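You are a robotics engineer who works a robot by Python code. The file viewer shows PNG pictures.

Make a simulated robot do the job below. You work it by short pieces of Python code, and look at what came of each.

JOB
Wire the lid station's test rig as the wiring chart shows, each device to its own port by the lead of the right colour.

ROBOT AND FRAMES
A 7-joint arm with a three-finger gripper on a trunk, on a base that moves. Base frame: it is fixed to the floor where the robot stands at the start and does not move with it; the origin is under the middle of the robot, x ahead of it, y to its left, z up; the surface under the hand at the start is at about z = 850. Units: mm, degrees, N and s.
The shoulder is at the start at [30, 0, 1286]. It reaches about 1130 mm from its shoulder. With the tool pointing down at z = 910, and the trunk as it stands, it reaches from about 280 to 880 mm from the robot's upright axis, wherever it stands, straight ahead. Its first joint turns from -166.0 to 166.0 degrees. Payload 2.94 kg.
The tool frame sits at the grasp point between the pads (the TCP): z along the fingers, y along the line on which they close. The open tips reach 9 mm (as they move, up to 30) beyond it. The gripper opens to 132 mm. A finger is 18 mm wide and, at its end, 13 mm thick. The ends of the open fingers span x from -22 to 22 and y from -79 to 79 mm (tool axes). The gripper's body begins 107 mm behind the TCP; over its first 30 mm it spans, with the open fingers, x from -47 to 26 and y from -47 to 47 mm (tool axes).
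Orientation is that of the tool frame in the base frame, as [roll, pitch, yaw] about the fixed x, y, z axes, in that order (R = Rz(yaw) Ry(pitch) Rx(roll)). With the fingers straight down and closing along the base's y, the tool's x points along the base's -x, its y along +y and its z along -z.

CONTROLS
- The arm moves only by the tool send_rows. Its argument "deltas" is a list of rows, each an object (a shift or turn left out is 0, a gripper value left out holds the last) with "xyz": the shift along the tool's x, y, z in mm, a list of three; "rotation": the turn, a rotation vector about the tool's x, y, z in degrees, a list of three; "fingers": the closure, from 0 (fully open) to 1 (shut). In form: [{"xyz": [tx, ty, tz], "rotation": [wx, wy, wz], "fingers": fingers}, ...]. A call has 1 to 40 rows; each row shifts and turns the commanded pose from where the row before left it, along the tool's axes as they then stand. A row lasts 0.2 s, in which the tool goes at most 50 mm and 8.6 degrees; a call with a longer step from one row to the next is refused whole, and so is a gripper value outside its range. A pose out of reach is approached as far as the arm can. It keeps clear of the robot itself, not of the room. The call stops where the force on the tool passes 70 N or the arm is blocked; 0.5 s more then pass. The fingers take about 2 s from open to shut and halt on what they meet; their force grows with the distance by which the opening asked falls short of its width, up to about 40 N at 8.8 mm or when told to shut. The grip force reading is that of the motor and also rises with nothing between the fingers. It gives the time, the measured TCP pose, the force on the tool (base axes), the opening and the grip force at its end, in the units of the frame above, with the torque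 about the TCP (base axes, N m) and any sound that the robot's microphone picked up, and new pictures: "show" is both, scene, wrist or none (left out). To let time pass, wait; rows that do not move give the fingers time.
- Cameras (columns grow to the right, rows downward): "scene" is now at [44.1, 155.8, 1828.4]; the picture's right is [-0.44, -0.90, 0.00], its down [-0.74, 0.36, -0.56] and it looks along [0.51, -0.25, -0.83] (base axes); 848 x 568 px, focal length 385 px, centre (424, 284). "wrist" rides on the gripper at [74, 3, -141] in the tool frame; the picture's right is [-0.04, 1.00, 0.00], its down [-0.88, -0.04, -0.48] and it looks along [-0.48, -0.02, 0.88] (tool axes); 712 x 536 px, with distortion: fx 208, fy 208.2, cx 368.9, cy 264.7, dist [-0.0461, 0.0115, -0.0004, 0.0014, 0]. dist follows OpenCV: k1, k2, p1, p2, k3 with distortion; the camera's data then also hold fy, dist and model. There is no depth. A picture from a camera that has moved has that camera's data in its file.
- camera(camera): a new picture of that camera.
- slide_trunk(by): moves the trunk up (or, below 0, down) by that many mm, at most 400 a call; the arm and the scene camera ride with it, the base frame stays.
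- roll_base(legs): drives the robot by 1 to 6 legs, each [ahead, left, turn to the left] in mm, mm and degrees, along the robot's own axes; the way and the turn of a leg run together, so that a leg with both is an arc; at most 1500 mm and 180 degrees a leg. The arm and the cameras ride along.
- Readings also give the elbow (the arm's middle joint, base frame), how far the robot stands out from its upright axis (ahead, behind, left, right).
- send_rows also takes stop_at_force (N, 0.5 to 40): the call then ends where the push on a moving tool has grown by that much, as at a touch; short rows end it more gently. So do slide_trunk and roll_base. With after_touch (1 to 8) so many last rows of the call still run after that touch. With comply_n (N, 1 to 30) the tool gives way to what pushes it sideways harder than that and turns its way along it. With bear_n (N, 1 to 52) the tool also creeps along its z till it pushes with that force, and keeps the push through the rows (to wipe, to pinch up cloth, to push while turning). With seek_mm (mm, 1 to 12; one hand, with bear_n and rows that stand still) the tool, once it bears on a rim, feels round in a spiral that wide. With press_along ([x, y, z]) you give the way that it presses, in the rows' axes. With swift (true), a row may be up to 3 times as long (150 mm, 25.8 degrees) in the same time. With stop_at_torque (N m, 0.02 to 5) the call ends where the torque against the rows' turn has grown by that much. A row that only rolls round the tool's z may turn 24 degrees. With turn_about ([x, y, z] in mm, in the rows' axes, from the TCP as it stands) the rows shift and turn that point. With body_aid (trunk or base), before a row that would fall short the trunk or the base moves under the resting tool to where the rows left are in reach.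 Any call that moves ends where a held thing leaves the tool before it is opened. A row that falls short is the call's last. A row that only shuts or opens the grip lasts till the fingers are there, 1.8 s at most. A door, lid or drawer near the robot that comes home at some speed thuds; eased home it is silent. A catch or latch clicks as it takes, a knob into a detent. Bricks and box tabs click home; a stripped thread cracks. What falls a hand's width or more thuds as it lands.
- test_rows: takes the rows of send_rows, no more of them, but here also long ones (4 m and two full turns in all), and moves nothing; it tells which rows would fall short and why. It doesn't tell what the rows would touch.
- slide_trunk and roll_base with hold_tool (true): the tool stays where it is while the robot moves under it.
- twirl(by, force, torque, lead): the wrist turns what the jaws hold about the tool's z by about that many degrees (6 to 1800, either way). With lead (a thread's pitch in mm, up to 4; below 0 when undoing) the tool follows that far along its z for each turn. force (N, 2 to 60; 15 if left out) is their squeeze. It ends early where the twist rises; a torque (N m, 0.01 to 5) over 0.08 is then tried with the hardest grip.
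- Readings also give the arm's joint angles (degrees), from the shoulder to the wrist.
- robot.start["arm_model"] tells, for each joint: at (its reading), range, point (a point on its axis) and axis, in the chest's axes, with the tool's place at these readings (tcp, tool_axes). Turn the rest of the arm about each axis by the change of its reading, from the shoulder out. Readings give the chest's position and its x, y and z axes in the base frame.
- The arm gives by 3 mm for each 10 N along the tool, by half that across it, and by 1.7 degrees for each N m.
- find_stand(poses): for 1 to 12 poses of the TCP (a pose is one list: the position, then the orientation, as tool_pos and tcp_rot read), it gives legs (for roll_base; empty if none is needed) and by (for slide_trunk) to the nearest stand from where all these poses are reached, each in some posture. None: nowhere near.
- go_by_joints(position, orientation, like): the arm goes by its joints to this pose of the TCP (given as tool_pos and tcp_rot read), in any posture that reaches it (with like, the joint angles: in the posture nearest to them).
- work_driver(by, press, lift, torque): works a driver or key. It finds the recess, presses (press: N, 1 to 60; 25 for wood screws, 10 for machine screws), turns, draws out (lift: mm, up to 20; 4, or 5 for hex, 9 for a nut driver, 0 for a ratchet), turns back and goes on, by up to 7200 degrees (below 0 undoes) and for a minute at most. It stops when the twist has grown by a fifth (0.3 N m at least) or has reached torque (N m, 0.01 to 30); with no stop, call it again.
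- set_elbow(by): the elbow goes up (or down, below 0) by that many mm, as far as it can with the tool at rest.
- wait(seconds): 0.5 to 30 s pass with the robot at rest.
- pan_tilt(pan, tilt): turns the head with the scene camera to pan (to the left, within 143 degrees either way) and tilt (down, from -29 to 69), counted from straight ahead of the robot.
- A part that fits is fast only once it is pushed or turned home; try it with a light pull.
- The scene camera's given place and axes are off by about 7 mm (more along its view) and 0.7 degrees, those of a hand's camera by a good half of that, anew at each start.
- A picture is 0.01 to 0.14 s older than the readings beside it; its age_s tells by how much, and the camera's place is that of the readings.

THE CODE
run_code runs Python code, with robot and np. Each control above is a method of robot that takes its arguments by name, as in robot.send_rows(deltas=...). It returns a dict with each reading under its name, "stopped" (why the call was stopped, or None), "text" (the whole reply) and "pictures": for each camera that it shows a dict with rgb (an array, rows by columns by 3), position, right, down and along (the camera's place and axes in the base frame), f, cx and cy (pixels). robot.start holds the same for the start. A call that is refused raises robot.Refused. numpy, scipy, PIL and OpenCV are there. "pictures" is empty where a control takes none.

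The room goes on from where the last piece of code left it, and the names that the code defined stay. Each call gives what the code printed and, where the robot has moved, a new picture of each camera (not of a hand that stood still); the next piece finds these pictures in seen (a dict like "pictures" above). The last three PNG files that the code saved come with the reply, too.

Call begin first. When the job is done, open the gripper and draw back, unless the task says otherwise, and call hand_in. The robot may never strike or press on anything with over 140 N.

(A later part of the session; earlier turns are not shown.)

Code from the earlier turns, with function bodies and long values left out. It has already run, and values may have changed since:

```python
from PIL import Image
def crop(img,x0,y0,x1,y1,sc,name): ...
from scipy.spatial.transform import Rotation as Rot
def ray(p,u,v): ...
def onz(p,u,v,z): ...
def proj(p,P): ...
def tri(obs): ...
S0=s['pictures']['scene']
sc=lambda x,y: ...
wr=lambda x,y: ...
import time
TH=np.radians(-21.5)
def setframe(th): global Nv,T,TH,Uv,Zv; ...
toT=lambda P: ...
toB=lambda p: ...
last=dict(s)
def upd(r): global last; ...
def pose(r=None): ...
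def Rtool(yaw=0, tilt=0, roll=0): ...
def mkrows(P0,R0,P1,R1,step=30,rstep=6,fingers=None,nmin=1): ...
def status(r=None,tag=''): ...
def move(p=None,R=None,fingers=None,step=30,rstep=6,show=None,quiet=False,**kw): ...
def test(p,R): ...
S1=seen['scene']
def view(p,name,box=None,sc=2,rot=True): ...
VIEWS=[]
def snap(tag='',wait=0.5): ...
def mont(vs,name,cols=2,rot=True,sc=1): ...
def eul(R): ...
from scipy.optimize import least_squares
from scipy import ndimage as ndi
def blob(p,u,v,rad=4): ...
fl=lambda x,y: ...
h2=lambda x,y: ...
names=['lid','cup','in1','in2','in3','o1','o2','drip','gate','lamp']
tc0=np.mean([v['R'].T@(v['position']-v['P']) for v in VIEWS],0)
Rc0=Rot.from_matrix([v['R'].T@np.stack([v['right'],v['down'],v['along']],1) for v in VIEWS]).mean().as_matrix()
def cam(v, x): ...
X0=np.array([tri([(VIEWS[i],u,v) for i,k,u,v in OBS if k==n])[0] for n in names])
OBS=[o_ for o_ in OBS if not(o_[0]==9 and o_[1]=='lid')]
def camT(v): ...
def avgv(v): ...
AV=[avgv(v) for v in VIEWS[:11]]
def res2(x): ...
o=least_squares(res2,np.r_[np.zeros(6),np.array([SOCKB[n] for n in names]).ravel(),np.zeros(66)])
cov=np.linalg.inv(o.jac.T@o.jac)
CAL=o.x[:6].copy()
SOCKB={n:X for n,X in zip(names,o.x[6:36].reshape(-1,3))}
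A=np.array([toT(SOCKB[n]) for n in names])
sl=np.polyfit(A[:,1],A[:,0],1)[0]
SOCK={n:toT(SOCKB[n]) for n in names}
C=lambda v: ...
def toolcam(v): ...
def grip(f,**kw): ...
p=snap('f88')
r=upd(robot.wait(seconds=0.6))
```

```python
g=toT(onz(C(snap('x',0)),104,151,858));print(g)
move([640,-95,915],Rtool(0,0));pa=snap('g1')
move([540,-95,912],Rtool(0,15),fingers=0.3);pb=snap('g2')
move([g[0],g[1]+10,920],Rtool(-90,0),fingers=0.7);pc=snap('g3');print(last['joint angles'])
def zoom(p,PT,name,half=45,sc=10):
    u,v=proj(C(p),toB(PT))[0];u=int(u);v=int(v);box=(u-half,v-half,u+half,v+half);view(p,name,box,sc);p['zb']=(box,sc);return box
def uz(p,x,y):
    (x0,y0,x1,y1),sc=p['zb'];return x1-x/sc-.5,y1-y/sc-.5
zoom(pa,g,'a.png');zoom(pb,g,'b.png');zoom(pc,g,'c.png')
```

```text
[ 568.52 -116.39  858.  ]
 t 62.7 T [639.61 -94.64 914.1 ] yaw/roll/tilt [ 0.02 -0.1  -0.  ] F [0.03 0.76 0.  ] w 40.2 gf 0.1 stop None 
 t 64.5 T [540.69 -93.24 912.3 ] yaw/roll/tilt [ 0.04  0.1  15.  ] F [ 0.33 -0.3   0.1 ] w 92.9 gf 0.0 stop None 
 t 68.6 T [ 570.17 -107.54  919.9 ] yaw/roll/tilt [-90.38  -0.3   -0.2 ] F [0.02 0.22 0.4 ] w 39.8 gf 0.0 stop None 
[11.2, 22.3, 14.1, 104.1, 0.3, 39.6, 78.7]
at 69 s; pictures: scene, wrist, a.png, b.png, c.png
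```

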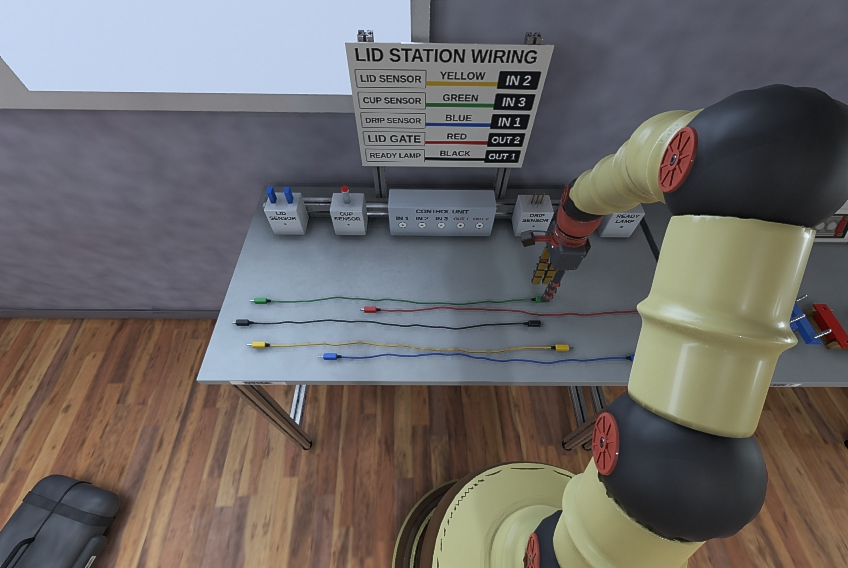

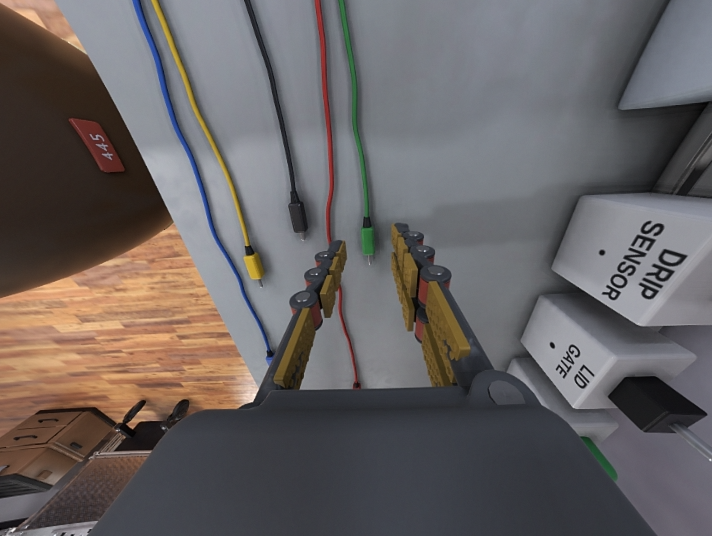

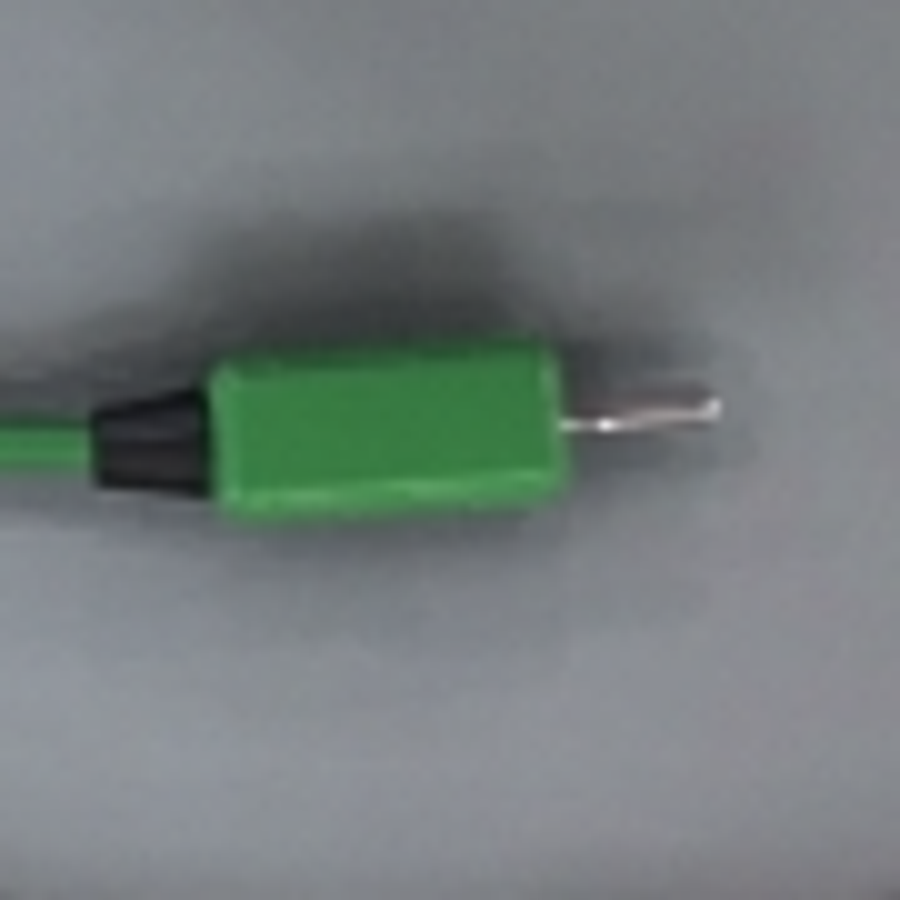

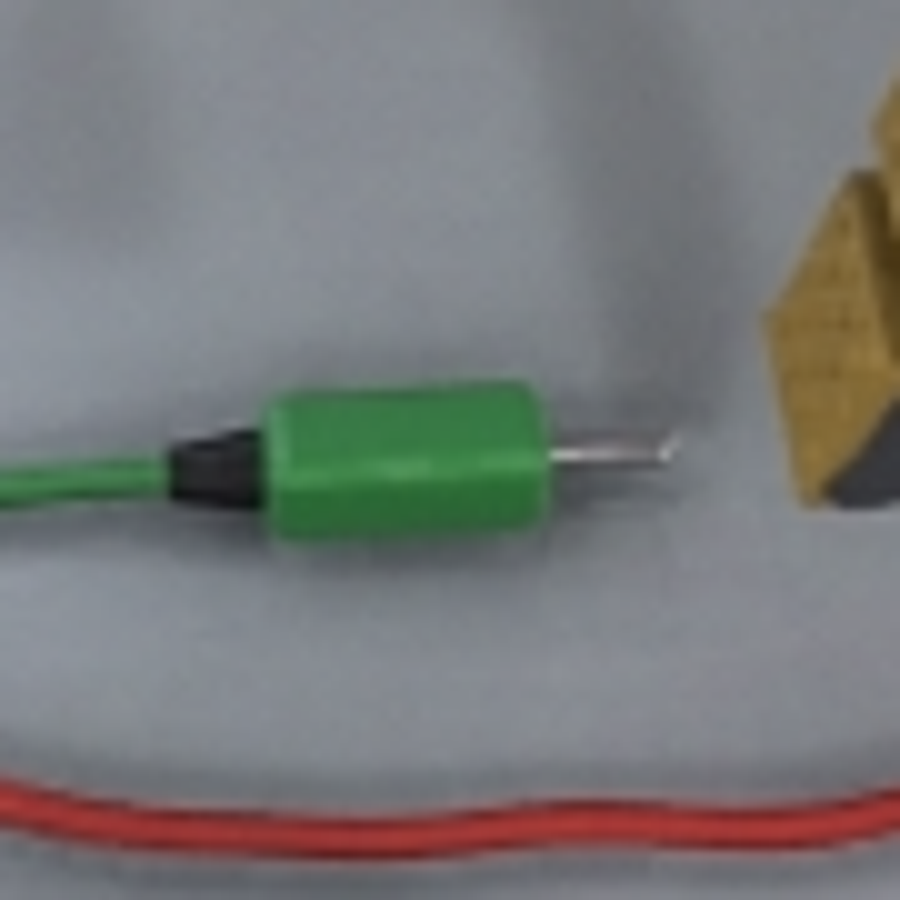

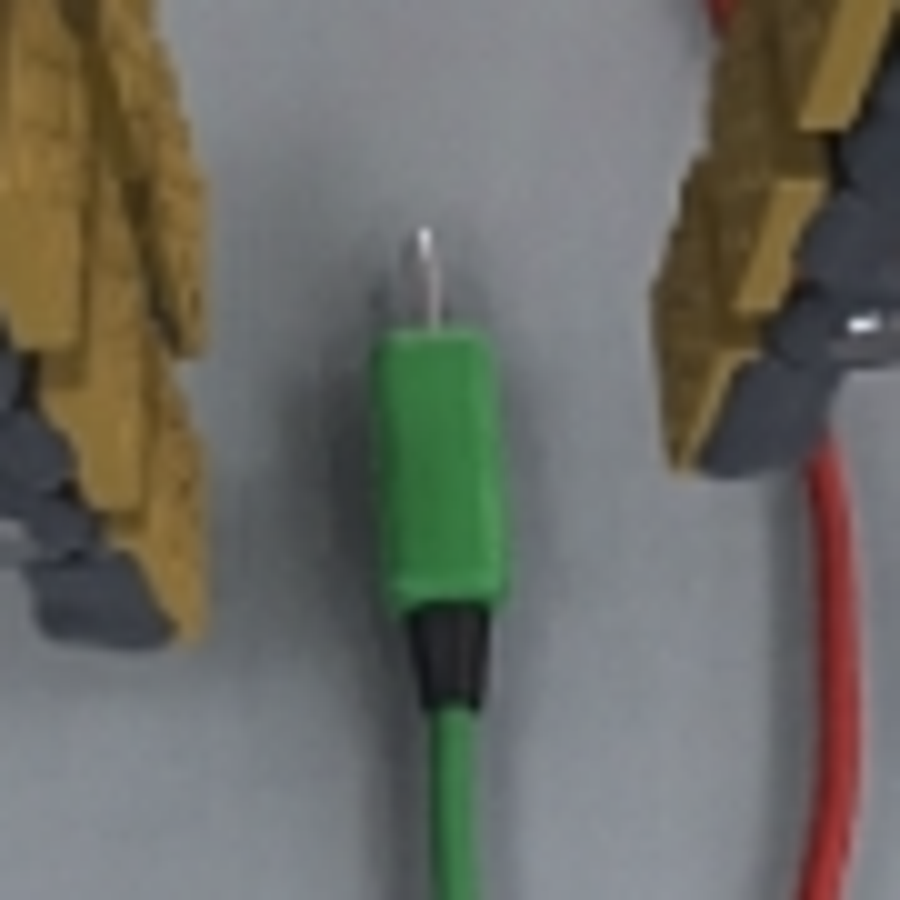

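```python
def t3(lst):
    X,e=tri([(C(p),*uz(p,x,y)) for p,x,y in lst]);return toT(X),np.round(e,2)
print('tip',*t3([(pa,722,404),(pb,682,446),(pc,423,228)]))
print('boot end',*t3([(pa,92,449),(pb,168,473),(pc,453,708)]))
print('top front far',*t3([(pa,555,368),(pb,540,380),(pc,372,328)]))
print('top front near',*t3([(pa,567,505),(pb,548,462),(pc,492,326)]))
print('top rear near',*t3([(pa,218,520),(pb,268,476),(pc,508,585)]))
for nm,p,xy in [('root',pa,(562,417)),('rootb',pb,(550,453)),('rear',pa,(210,442)),('rearb',pb,(265,470))]: print(nm,toT(onz(C(p),*uz(p,*xy),855.5)))
for nm,p,xy in [('l',pc,(378,460)),('r',pc,(503,455))]: print(nm,toT(onz(C(p),*uz(p,*xy),861)))
print('bottom near edge', toT(onz(C(pb),*uz(pb,410,540),850)))
```

```text
tip [ 569.5  -142.16  855.1 ] [0.7  0.21 0.57]
boot end [568.94 -87.69 855.23] [0.73 0.34 0.72]
top front far [ 574.29 -127.05  861.21] [1.08 0.21 1.17]
top front near [ 562.79 -126.33  861.95] [0.54 0.28 0.61]
top rear near [563.04 -97.93 861.51] [0.79 0.38 0.82]
root [ 569.76 -127.55  855.5 ]
rootb [ 568.77 -127.97  855.5 ]
rear [569.37 -97.16 855.5 ]
rearb [568.14 -97.81 855.5 ]
l [ 575.24 -112.87  861.  ]
r [ 562.43 -112.8   861.  ]
bottom near edge [ 562.33 -112.75  850.  ]
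at 69 s; pictures: none, as the robot has not moved
```

```python
S2=seen['scene']
for nm,a,b,c in [('chart bl',(337,195),(369,211),(361,165)),('chart br',(474,189),(510,212),(522,167)),('chart tl',(317,102),(357,119),(345,42)),('chart tr',(488,96),(533,121),(556,45))]:
    X,e=tri([(S0,*a),(S1,*b),(S2,*c)]);print(nm,toT(X),np.round(e,1))
print('chart br',toT(tri([(C(VIEWS[6]),*fl(1300,156)),(C(VIEWS[5]),*fl(124,148))])[0]))
print('red cap',toT(tri([(C(VIEWS[10]),*fl(751,110)),(C(VIEWS[7]),*fl(49,786)),(C(VIEWS[2]),*h2(195,345))])[0]))
print('drip pins',toT(tri([(C(VIEWS[10]),*fl(1341,115)),(C(VIEWS[4]),*fl(1015,165)),(C(VIEWS[6]),*fl(1319,249))])[0]))
print('drip top corner',toT(tri([(C(VIEWS[10]),*fl(1374,168)),(C(VIEWS[4]),*fl(1057,211)),(C(VIEWS[6]),*fl(1331,341))])[0]))
# finger features in the tool frame
pf=[v for v in VIEWS if v['tag']=='f88'][0];tcam=toolcam(pf)
def tool_on(p,u,v,ax,val):
    o,d=ray(toolcam(p),u,v);return o+d*(val-o[ax])/d[ax]
f88=lambda x,y:(480-x/4-.5,400-y/4-.5)
print('double rear tip',tool_on(pf,*f88(408,700),2,29.5),'single rear tip',tool_on(pf,*f88(486,638),2,29.5))
print('front finger tip rear edge',tool_on(pf,*f88(407,585),2,29.5))
```

```text
chart bl [ 883.13  352.07 1014.59] [0.9 1.4 0.8]
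chart br [ 887.94  -69.86 1004.07] [1.4 0.5 1. ]
chart tl [ 885.87  345.3  1308.81] [1.1 1.  0.2]
chart tr [ 880.44  -70.23 1306.51] [2.1 2.2 3.7]
chart br [ 766.78  -61.25 1031.71]
red cap [814.35 380.98 989.16]
drip pins [ 818.54 -120.84  977.38]
drip top corner [ 785.55 -162.21  942.01]
double rear tip [20.88  8.25 29.5 ] single rear tip [ 7.82 -8.98 29.5 ]
front finger tip rear edge [-5.61  7.79 29.5 ]
at 69 s; pictures: none, as the robot has not moved
```

```python
from scipy.optimize import minimize
from scipy.spatial import ConvexHull
from PIL import ImageDraw
ZT=849.5
DIM={'green':dict(L=30,W=12,H=12,pin=14.5,pd=3.5,boot=10)}
def body_pts(d,r=1.2):
    pts=[]
    for sx,x in((1,0),(-1,-d['L'])):
        for sy in(1,-1):
            for sz in(1,-1):
                c=np.array([x,sy*d['W']/2,sz*d['H']/2]);sg=np.array([sx,sy,sz])*r
                for k in range(3):
                    m=np.ones(3);m[k]=0;pts.append(c-sg*m)
                for k in range(3):
                    m=np.ones(3)*.29;m[k]=1;pts.append(c-sg*m)
    return np.array(pts)
def boot_pts(d):
    a=np.linspace(0,2*np.pi,12,endpoint=False)
    return np.r_[np.c_[np.full(12,-d['L']),d.get('br',4.6)*np.cos(a),d.get('br',4.6)*np.sin(a)],np.c_[np.full(12,-d['L']-d['boot']),d.get('br2',3.2)*np.cos(a),d.get('br2',3.2)*np.sin(a)]]
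def pin_pts(d):
    a=np.linspace(0,2*np.pi,12,endpoint=False)
    return np.r_[np.c_[np.zeros(12),d['pd']/2*np.cos(a),d['pd']/2*np.sin(a)],np.c_[np.full(12,d['pin']),d['pd']/2*np.cos(a),d['pd']/2*np.sin(a)]]
def Rplug(yaw,pitch=0,roll=0): return Rot.from_euler('ZYX',[yaw,-pitch,roll],degrees=True).as_matrix()
def alpha(p,col):
    I=np.asarray(p['rgb']).astype(float);R_,G_,B_=I[...,0],I[...,1],I[...,2]
    if col=='green': a=(G_-np.maximum(R_,B_)+3)/45
    if col=='red': a=(R_-np.maximum(G_,B_)-5)/95
    if col=='blue': a=(B_-np.maximum(G_,R_)-12)/65
    if col=='yellow': a=(np.minimum(R_,G_)-B_+5)/105
    if col=='black': a=(105-I.mean(2))/40
    return np.clip(a,0,1)
def sdist(uv,G):
    h=ConvexHull(uv).equations
    return (G@h[:,:2].T+h[:,2]).max(-1)
def fitplug(views,col,x0,free,d=None,camf=None,frame=None,half=32,excl=None):
    # x: n,u,z,yaw,pitch,L,W,H  (pin root, bench frame)
    d=dict(d or DIM[col]);camf=camf or C;frame=frame or toB
    x=np.array(list(x0)+[d['L'],d['W'],d['H']],float)
    data=[]
    for p in views:
        c=camf(p);ctr=x[:3]+Rplug(x[3],x[4])@[-d['L']/2,0,0];u,v=proj(c,frame(ctr))[0].astype(int)
        H_,W_=p['rgb'].shape[:2]
        yy,xx=np.mgrid[max(v-half,0):min(v+half,H_),max(u-half,0):min(u+half,W_)]
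        data.append((c,np.stack([xx,yy],-1).reshape(-1,2).astype(float),alpha(p,col)[yy,xx].ravel()))
    def sd(x,c,G):
        dd=dict(d,L=x[5],W=x[6],H=x[7]);Rp=Rplug(x[3],x[4])
        s_=sdist(proj(c,frame(body_pts(dd)@Rp.T+x[:3])),G)
        if col=='black': s_=np.minimum(s_,sdist(proj(c,frame(boot_pts(dd)@Rp.T+x[:3])),G))
        return s_
    for band,soft in((9,3.0),(4,1.2),(2.2,0.45)):
        sel=[]
        for c,G,a in data:
            m=np.abs(sd(x,c,G))<band
            if excl is not None: m&=~excl(c,G)
            sel.append((c,G[m],a[m]))
        def f(y):
            xx=x.copy();xx[free]=y
            return np.concatenate([0.5-0.5*np.tanh(sd(xx,c,G)/soft/1.2)-(ndi.gaussian_filter1d(a,0.01)) for c,G,a in sel])
        if soft>1:
            fr0=free;free=[i for i in fr0 if i in(0,1,3)] if soft<2 else [i for i in fr0 if i in (0,1)]
            if free: o=least_squares(f,x[free],diff_step=None,x_scale=1,max_nfev=15);x[free]=o.x
            free=fr0
        else:
            o=least_squares(f,x[free],max_nfev=20,loss='soft_l1',f_scale=0.3);x[free]=o.x
    return x,float(np.sqrt(np.mean(o.fun**2)))
def overlay(p,x,d,name=None,half=45,sc=8,camf=None,frame=None,marks=(),ctr=None):
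    camf=camf or C;frame=frame or toB;c=camf(p);Rp=Rplug(x[3],x[4])
    u,v=proj(c,frame(x[:3]+Rp@[-10,0,0]))[0].astype(int) if ctr is None else ctr
    box=(int(u-half),int(v-half),int(u+half),int(v+half));p['zb']=(box,sc)
    im=Image.fromarray(np.asarray(p['rgb'])).crop(box).resize((2*half*sc,2*half*sc),Image.BICUBIC).rotate(180);D=ImageDraw.Draw(im)
    z=lambda uv:np.c_[(box[2]-uv[:,0]-.5)*sc,(box[3]-uv[:,1]-.5)*sc]
    dd=dict(d)
    if len(x)>5: dd.update(L=x[5],W=x[6],H=x[7])
    for pts in(body_pts(dd),pin_pts(dd),boot_pts(dd)):
        uv=z(proj(c,frame(pts@Rp.T+x[:3])));h=uv[ConvexHull(uv).vertices];D.line([tuple(q) for q in np.r_[h,h[:1]]],fill=(255,0,255),width=1)
    for m in marks:
        a,b=z(np.atleast_2d(m))[0];D.line([(a-6,b),(a+6,b)],fill=(0,255,255));D.line([(a,b-6),(a,b+6)],fill=(0,255,255))
    if name: im.save(name)
    return im
def side(ims,name):
    M=Image.new('RGB',(sum(i.size[0] for i in ims),max(i.size[1] for i in ims)));x=0
    for i in ims: M.paste(i,(x,0));x+=i.size[0]
    M.save(name)
t0=time.time()
x,e=fitplug([pa,pb,pc],'green',[569,-127,855.5,-90,0],[0,1,2,3,5,6,7]);print(x,e,time.time()-t0)
for p in(pa,pb,pc): print(fitplug([p],'green',[569,-127,855.5,-90,0],[0,1,3]))
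side([overlay(p,x,DIM['green'],half=38,sc=7) for p in(pa,pb,pc)],'a.png')
```

```text
[ 569.17 -127.5   854.78  -89.95    0.     29.78   12.86   10.45] 0.1950295353925153 1.0107157230377197
(array([ 569.42, -127.05,  855.5 ,  -89.4 ,    0.  ,   30.  ,   12.  ,   12.  ]), 0.18323275934314517)
(array([ 568.52, -127.47,  855.5 ,  -89.29,    0.  ,   30.  ,   12.  ,   12.  ]), 0.12888854471273672)
(array([ 568.98, -128.99,  855.5 ,  -88.4 ,    0.  ,   30.  ,   12.  ,   12.  ]), 0.22053047769205963)
at 69 s; pictures: a.png
```

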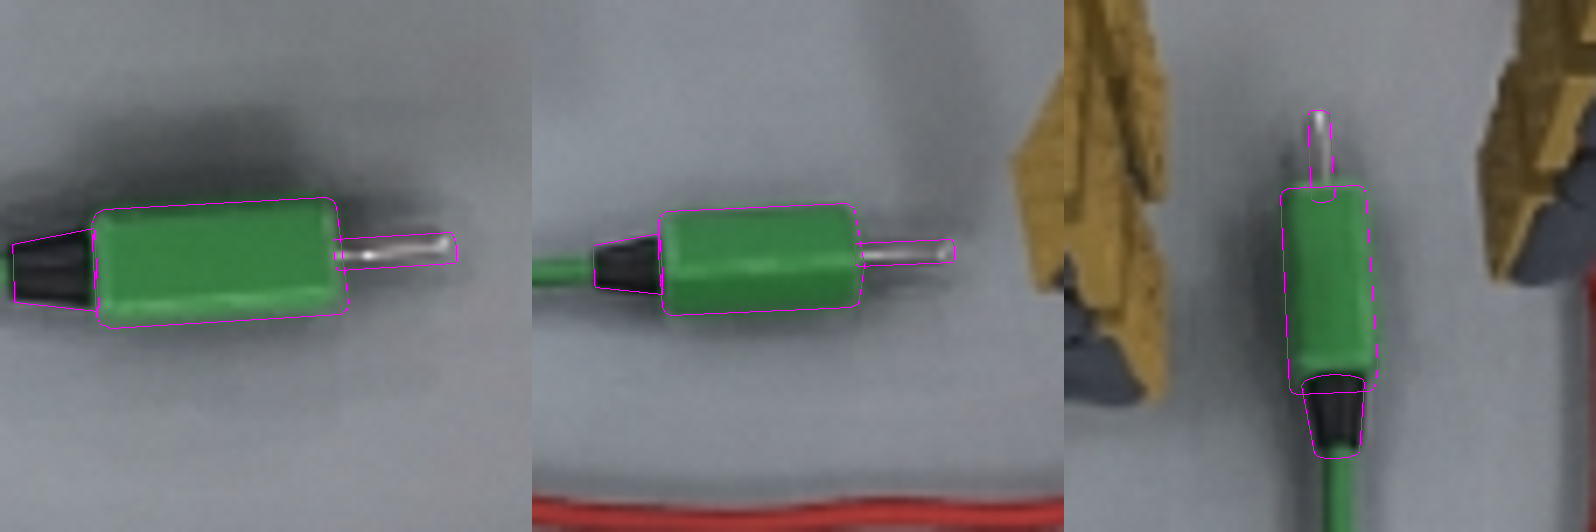

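```python
DIM['green'].update(W=12.5,H=11)
def bootex(x,d,frame=None):
    frame=frame or toB
    return lambda c,G: sdist(proj(c,frame(boot_pts(d)@Rplug(x[3],x[4]).T+np.array(x[:3]))),G)<1.2
def fit2(views,col,x0,free=[0,1,3],**kw):
    x,e=fitplug(views,col,x0,free,**kw)
    if col!='black': x,e=fitplug(views,col,x[:5],free,excl=bootex(x,kw.get('d') or DIM[col],kw.get('frame')),**kw)
    return x,e
print(fit2([pc],'green',[569,-127,855,-90,0]))
TILT=4
def grasp_pos(x,zt,a=24,zref=880.8):
    t=np.radians(TILT);b=(a*np.sin(t)+(zref-x[2]))/np.cos(t);f=a*np.cos(t)+b*np.sin(t)
    y=np.radians(x[3]);return np.array([x[0]-f*np.cos(y),x[1]-f*np.sin(y),zt])
def inT(P_T,p):
    # bench point -> tool frame of view p
    q=avgv(p);return q['R'].T@(toB(P_T)-q['P'])
def rel(dT,n=None,step=10,**kw):
    P0,R0=pose();d=R0.T@toB(dT);n=n or int(max(1,np.ceil(np.linalg.norm(d)/step)))
    return upd(robot.send_rows(deltas=[{'xyz':[float(a) for a in d/n]}]*n,**kw))
x=np.array([569.2,-127.4,855,-89.6,0])
move(grasp_pos(x,900),Rtool(x[3],TILT),fingers=0.79)
p=snap('g4');x1,e=fit2([p],'green',x);print(x1,e)
cur=toT(avgv(p)['P']);print('cur',cur,'want',grasp_pos(x1,900))
overlay(p,x1,DIM['green'],'a.png',sc=9)
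```

```text
(array([ 568.89, -128.23,  855.  ,  -88.96,    0.  ,   30.  ,   12.5 ,   11.  ]), 0.13518977324550782)
 t 69.9 T [ 567.17 -101.2   900.3 ] yaw/roll/tilt [-89.59  -0.1    3.9 ] F [ 0.64  0.57 -0.6 ] w 28.0 gf 0.0 stop None 
[ 567.75 -127.98  855.    -89.77    0.     30.     12.5    11.  ] 0.1659837724056593
cur [ 568.64 -101.02  899.97] want [ 567.65 -102.12  900.  ]
at 70 s; pictures: scene, wrist, a.png
```

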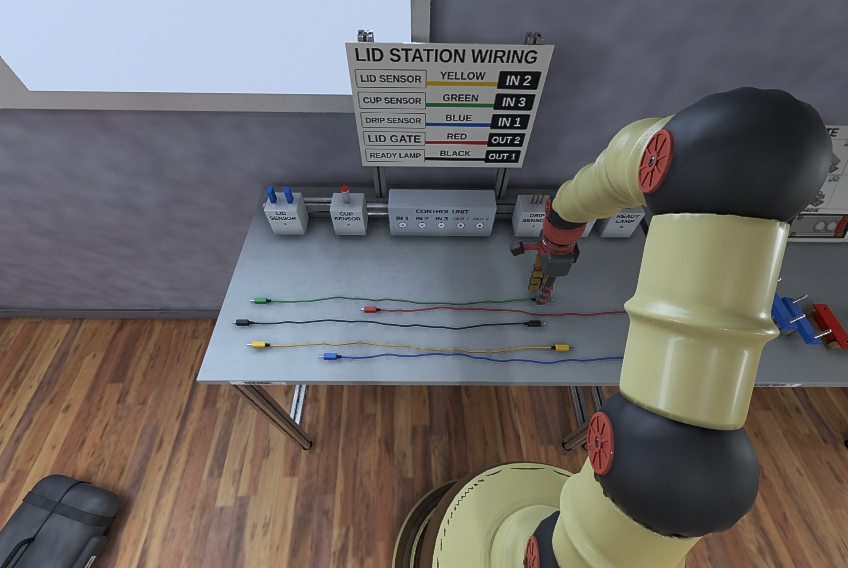

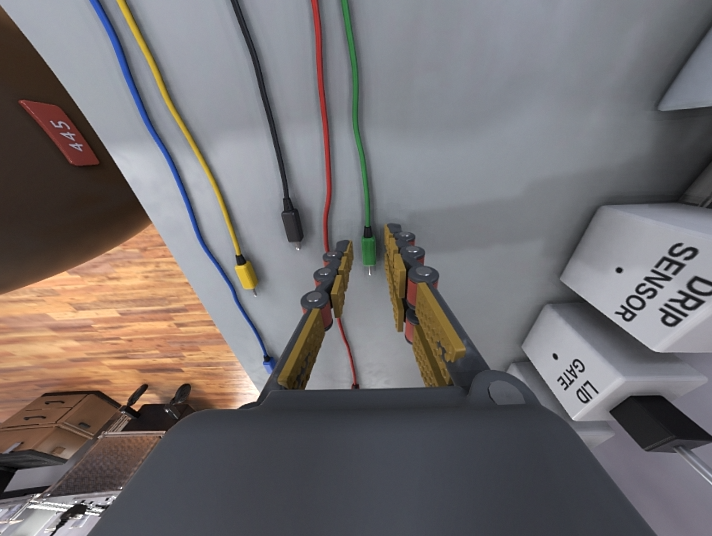

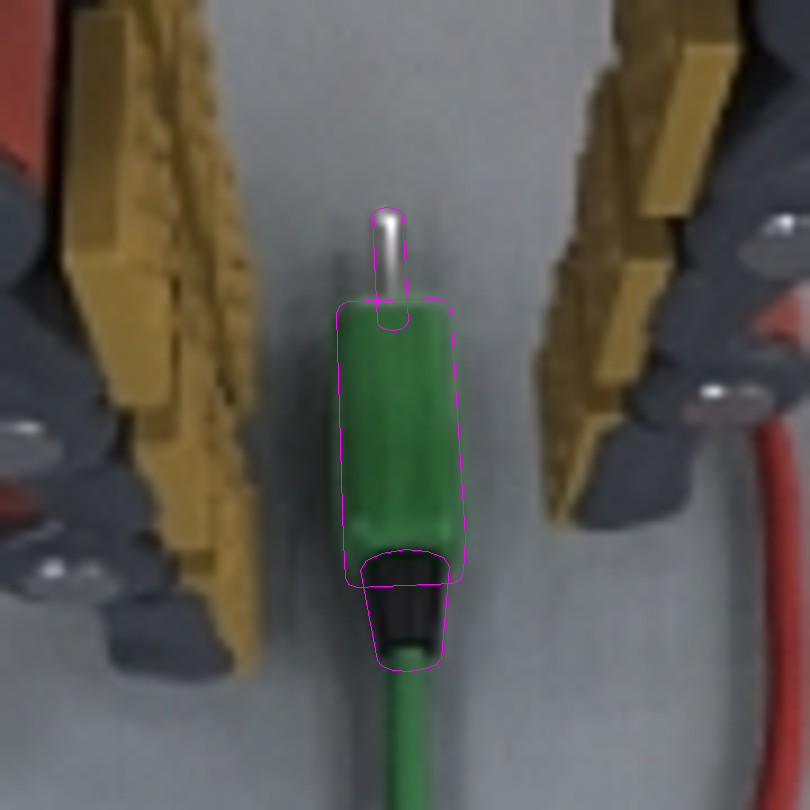

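```python
d=grasp_pos(x1,900)-cur;d[2]=-13
rel(d);status()
r=rel([0,0,-12],n=16,stop_at_force=3);status()
upd(robot.wait(seconds=0.5));status();print(last['mean force'])
rel([0,0,0.8]);p0=snap('g5');status();print(last.get('mean force'))
grip(1.0);p=snap('g6');status();print(last.get('mean force'))
xa,e=fit2([p0],'green',x1[:5]);xb,e=fit2([p],'green',x1[:5]);print(xa,xb,inT(xa[:3],p0),inT(xb[:3],p))
side([overlay(p0,xa,DIM['green']),overlay(p,xb,DIM['green'])],'a.png')
```

```text
t 71.0 T [ 567.47 -102.26  888.  ] yaw/roll/tilt [-89.6  -0.2   3.9] F [ 0.03 -0.63  0.  ] w 28.0 gf 0.0 stop None 
 t 74.1 T [ 568.75 -101.12  880.9 ] yaw/roll/tilt [-89.59  -0.1    3.9 ] F [ 0.11  0.26 -0.7 ] w 28.0 gf 0.0 stop stopped in row 13: the force on the tool changed by as much as was asked; the commanded pose now lies on the row's line, as far along as the tool got 
 t 74.6 T [ 568.62 -101.07  881.  ] yaw/roll/tilt [-89.59  -0.1    3.9 ] F [ 0.17 -0.15  0.1 ] w 28.0 gf 0.1 stop None 
[0.44, 0.35, 0.21]
 t 75.3 T [ 568.66 -101.16  881.  ] yaw/roll/tilt [-89.59  -0.1    3.9 ] F [ 0.03 -1.17 -0.9 ] w 28.0 gf 0.0 stop None 
[-0.4, -0.02, -0.13]
 t 77.0 T [568.73 -99.41 881.2 ] yaw/roll/tilt [-89.6  -0.2   3.9] F [0.9  0.46 0.2 ] w 13.0 gf 40.0 stop None 
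[-0.13, 0.05, 0.39]
[ 568.91 -128.19  855.    -90.22    0.     30.     12.5    11.  ] [ 568.44 -127.26  855.    -90.99    0.     30.     12.5    11.  ] [-25.47  -0.53  28.36] [-25.51  -0.99  28.68]
at 77 s; pictures: scene, wrist, a.png
```

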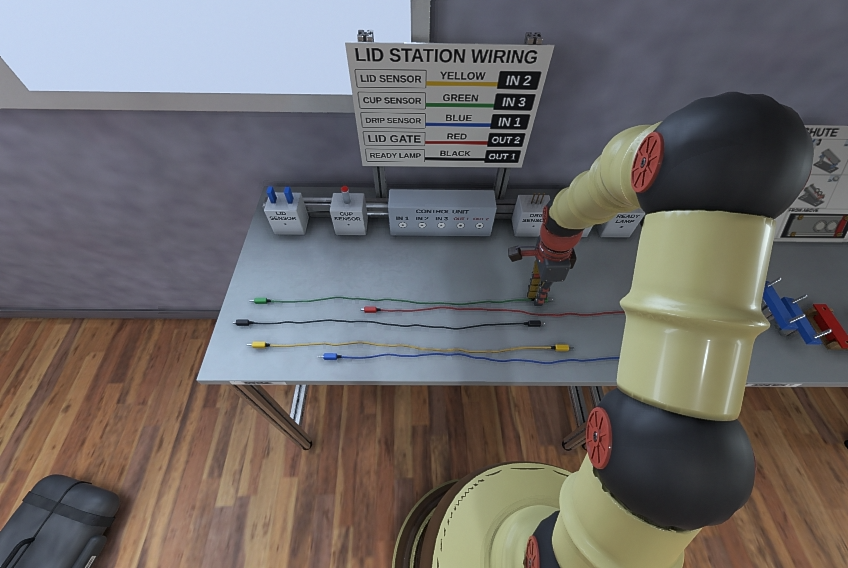

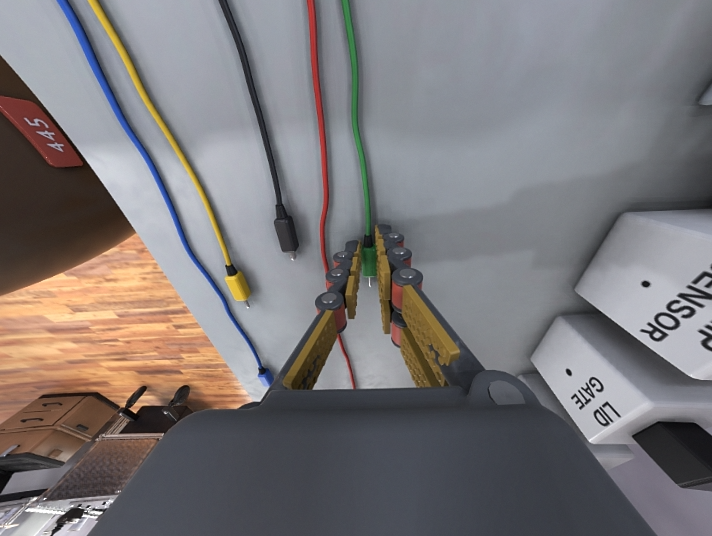

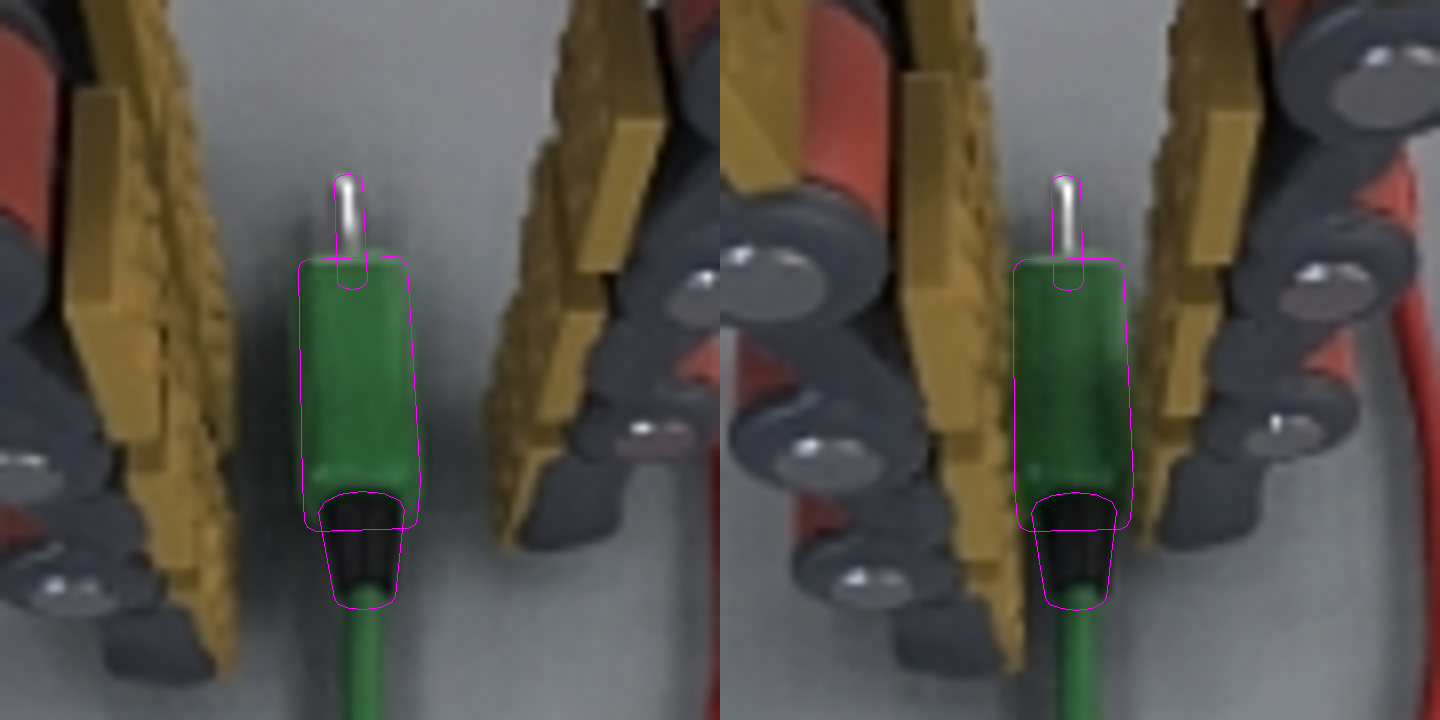

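```python
RH=(Rot.from_euler('y',-TILT,degrees=True).as_matrix()@np.diag([-1.,1,-1])).T
fH=lambda h:np.asarray(h,float)@RH.T
def inhand(p,col,h0,free=[0,1,3]): return fit2([p],col,list(h0[:5]),free,camf=toolcam,frame=fH)
def ovh(p,h,col,name=None,**kw): return overlay(p,h,DIM[col],name,camf=toolcam,frame=fH,**kw)
hh=RH.T@inT(xb[:3],p);h=np.r_[hh,-1,0];print(h)
h,e=inhand(p,'green',h);print(h,e)
rel([0,0,60],step=15);p=snap('g7');status();h2_,e=inhand(p,'green',h);print(h2_,e)
def ins_pos(sock,h,gap,col):
    # TCP place (bench frame) with the pin tip 'gap' mm before the hole
    return np.array(SOCK[sock])-[DIM[col]['pin']+gap,0,0]-h[:3]
tgt=ins_pos('in3',h,30,'green');print(tgt)
move([640,0,945],Rtool(-45,TILT),step=25,rstep=5)
move([tgt[0]-20,tgt[1],935],Rtool(0,TILT),step=25,rstep=5)
move(tgt,Rtool(0,TILT),step=10)
p=snap('g8');h3,e=inhand(p,'green',h);print(h3,e,last['mean force'])
ovh(p,h3,'green','a.png',half=55,marks=[proj(C(p),toB(SOCK['in3']))[0]],ctr=(368,290))
```

```text
[ 27.44  -0.99 -26.83  -1.     0.  ]
[ 27.44  -1.   -26.83  -1.42   0.    30.    12.5   11.  ] 0.2236965367566285
 t 78.9 T [ 567.02 -100.83  941.8 ] yaw/roll/tilt [-89.6  -0.2   3.9] F [-0.07  0.19  0.2 ] w 13.0 gf 40.4 stop None 
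[ 27.29  -1.75 -26.83  -3.17   0.    30.    12.5   11.  ] 0.2928777039192514
[707.88 132.51 920.93]
 t 81.5 T [639.63   0.63 945.7 ] yaw/roll/tilt [-44.88   0.1    4.4 ] F [ 0.22 -0.02 -0.3 ] w 13.0 gf 39.7 stop None 
 t 84.2 T [689.32 132.66 935.1 ] yaw/roll/tilt [-0.2 -0.3  4.2] F [-0.41 -0.05 -0.3 ] w 13.3 gf 40.7 stop None 
 t 85.4 T [706.35 132.72 919.9 ] yaw/roll/tilt [-0.06  0.3   3.9 ] F [-0.99  1.44  0.3 ] w 13.3 gf 39.6 stop None 
[ 27.2   -1.   -26.83  -1.69   0.    30.    12.5   11.  ] 0.3486613100985201 [-0.16, -0.13, -0.26]
at 86 s; pictures: scene, wrist, a.png
```

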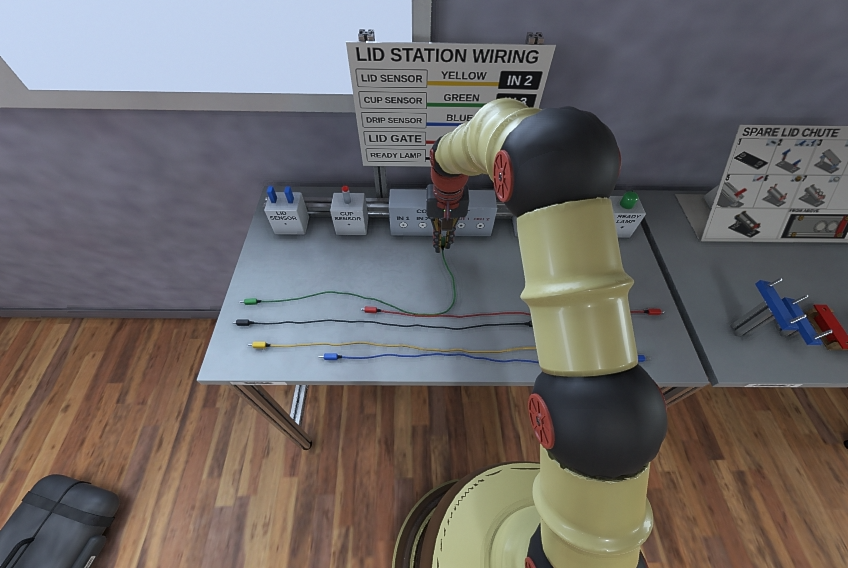

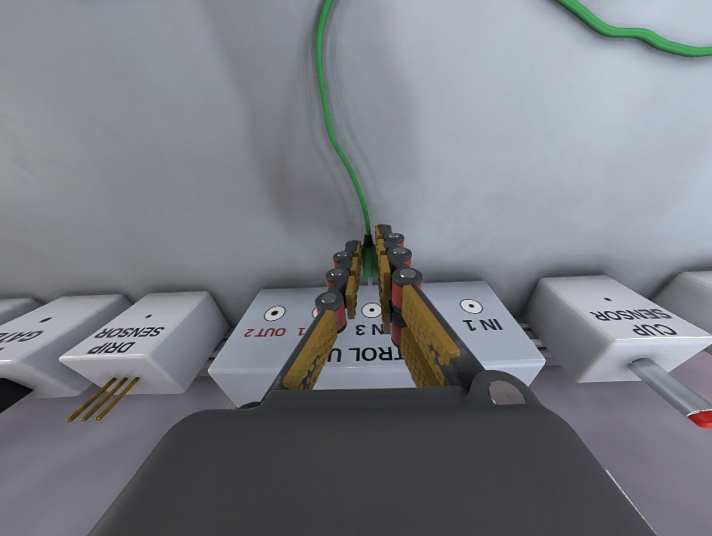

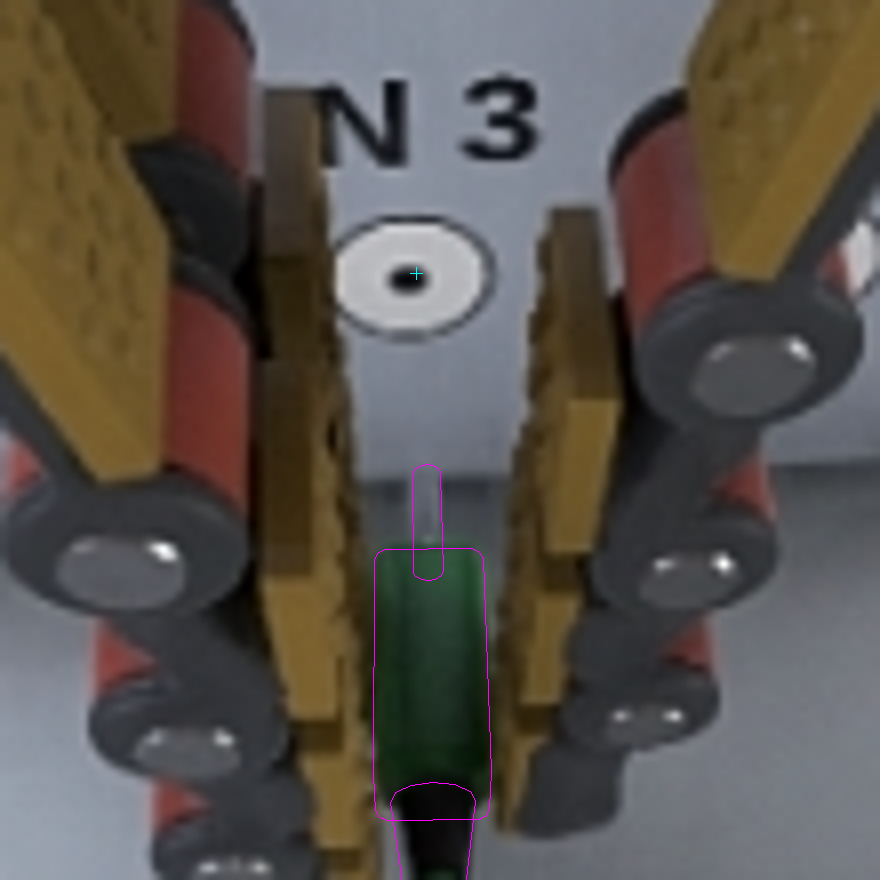

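```python
def hole_rel(p,sock):
    c=C(p);uv=proj(c,toB(SOCK[sock]))[0];b=blob(p,*uv,rad=5)
    o,d=ray(c,b[0],b[1]);o=toT(o);d=toT(d);X=o+d*(SOCK[sock][0]-o[0])/d[0]
    return X,b
def tipT(p,h,col):
    q=avgv(p);t=h[:3]+Rplug(h[3],h[4])@[DIM[col]['pin'],0,0]
    return toT(q['P']+q['R']@fH(t))
def err(p,h,col,sock):
    X,b=hole_rel(p,sock);t=tipT(p,h,col);print('hole',X,'map',SOCK[sock],'blob',np.array(b),'hole-tip',X-t);return X-t
h=np.array([27.3,-1.0,-26.8,-1.4,0])
move(None,Rtool(1.0,TILT),quiet=True)
p=snap('g9');d=err(p,h,'green','in3')
rel(d-[5,0,0],step=6);p=snap('g10');status();d=err(p,h,'green','in3')
ovh(p,h,'green','a.png',half=30,sc=14,ctr=(368,280))
view(p,'b.png',(338,250,398,310),14)
```

```text
hole [779.82 131.64 894.34] map [779.82 131.51 894.1 ] blob [369.9  309.35 167.67  17.  ] hole-tip [30.73 -0.09  1.3 ]
 t 89.0 T [732.62 130.8  920.4 ] yaw/roll/tilt [1.12 0.   3.8 ] F [ 0.42 -0.26  0.1 ] w 13.3 gf 39.5 stop None 
hole [779.82 131.56 894.48] map [779.82 131.51 894.1 ] blob [369.82 289.16 125.    18.  ] hole-tip [4.51 0.45 0.26]
at 89 s; pictures: scene, wrist, a.png, b.png
```

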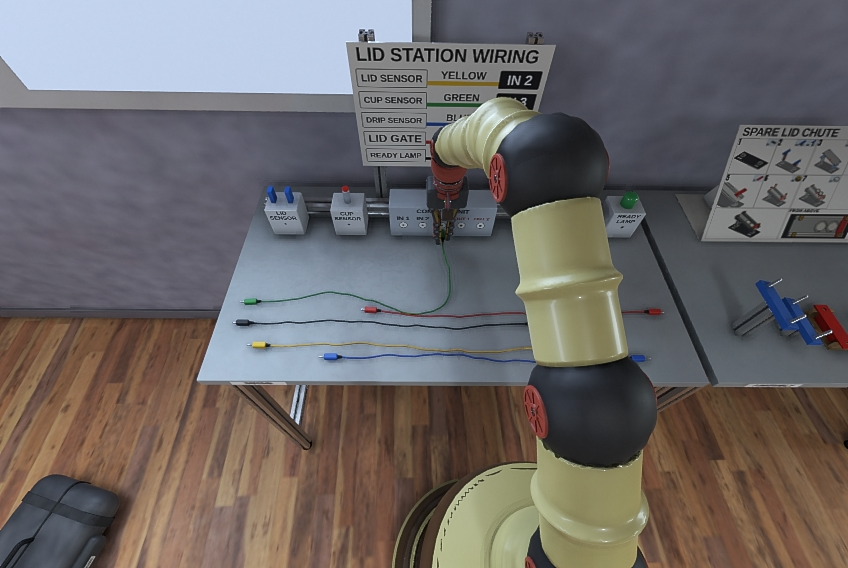

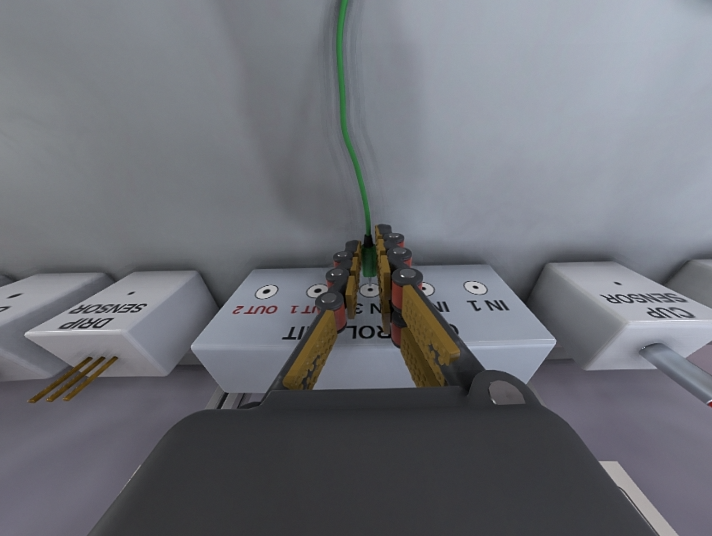

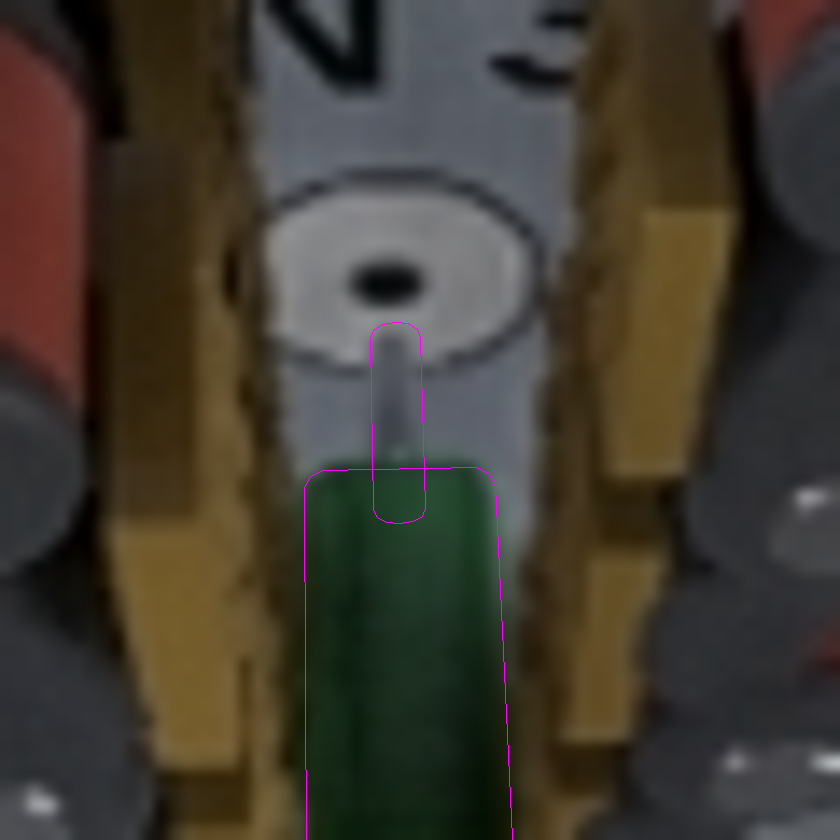

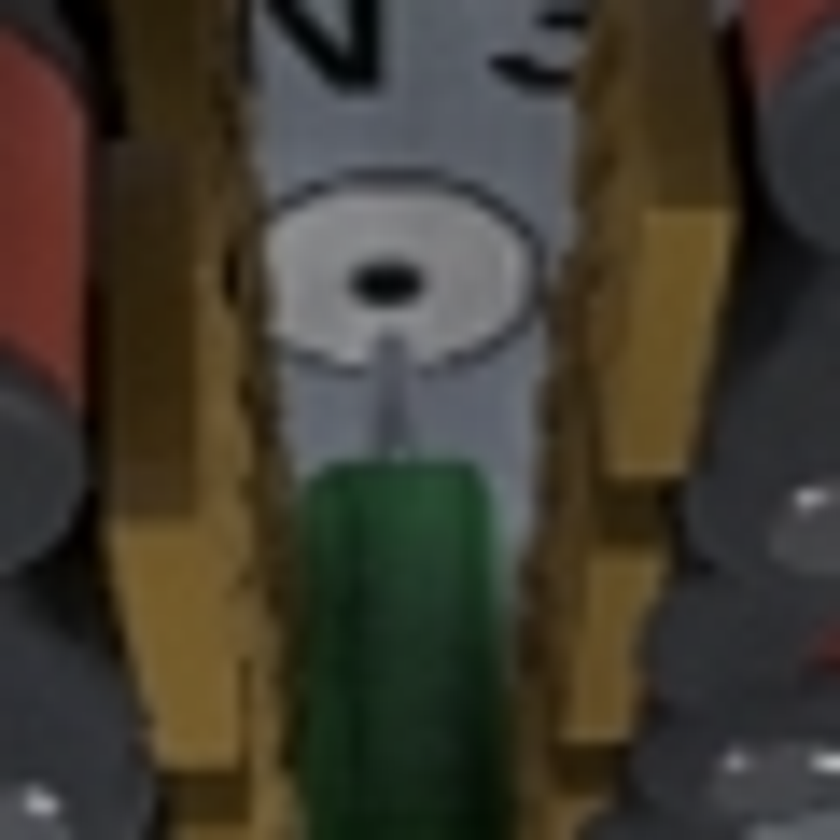

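```python
def stat2(tag=''):
    p=snap(tag);status();print('   meanF',toT(last['mean force']),'torque',toT(last['torque']));return p
r=rel([11,0.2,0.1],n=14,stop_at_force=6);status();p=stat2();print('tip',tipT(p,h,'green'))
view(p,'b.png',(338,245,398,305),14)
```

```text
t 92.1 T [743.02 131.09 920.  ] yaw/roll/tilt [1.22 0.   3.5 ] F [-3.93 -1.2  -0.8 ] w 13.3 gf 40.2 stop None 
 t 92.6 T [743.12 131.12 920.  ] yaw/roll/tilt [1.32 0.   3.4 ] F [-3.64 -0.02  0.3 ] w 13.3 gf 39.9 stop None 
   meanF [-4.13 -0.75 -1.05] torque [ 0.03  0.13 -0.02]
tip [784.66 130.79 893.3 ]
at 93 s; pictures: scene, wrist, b.png
```

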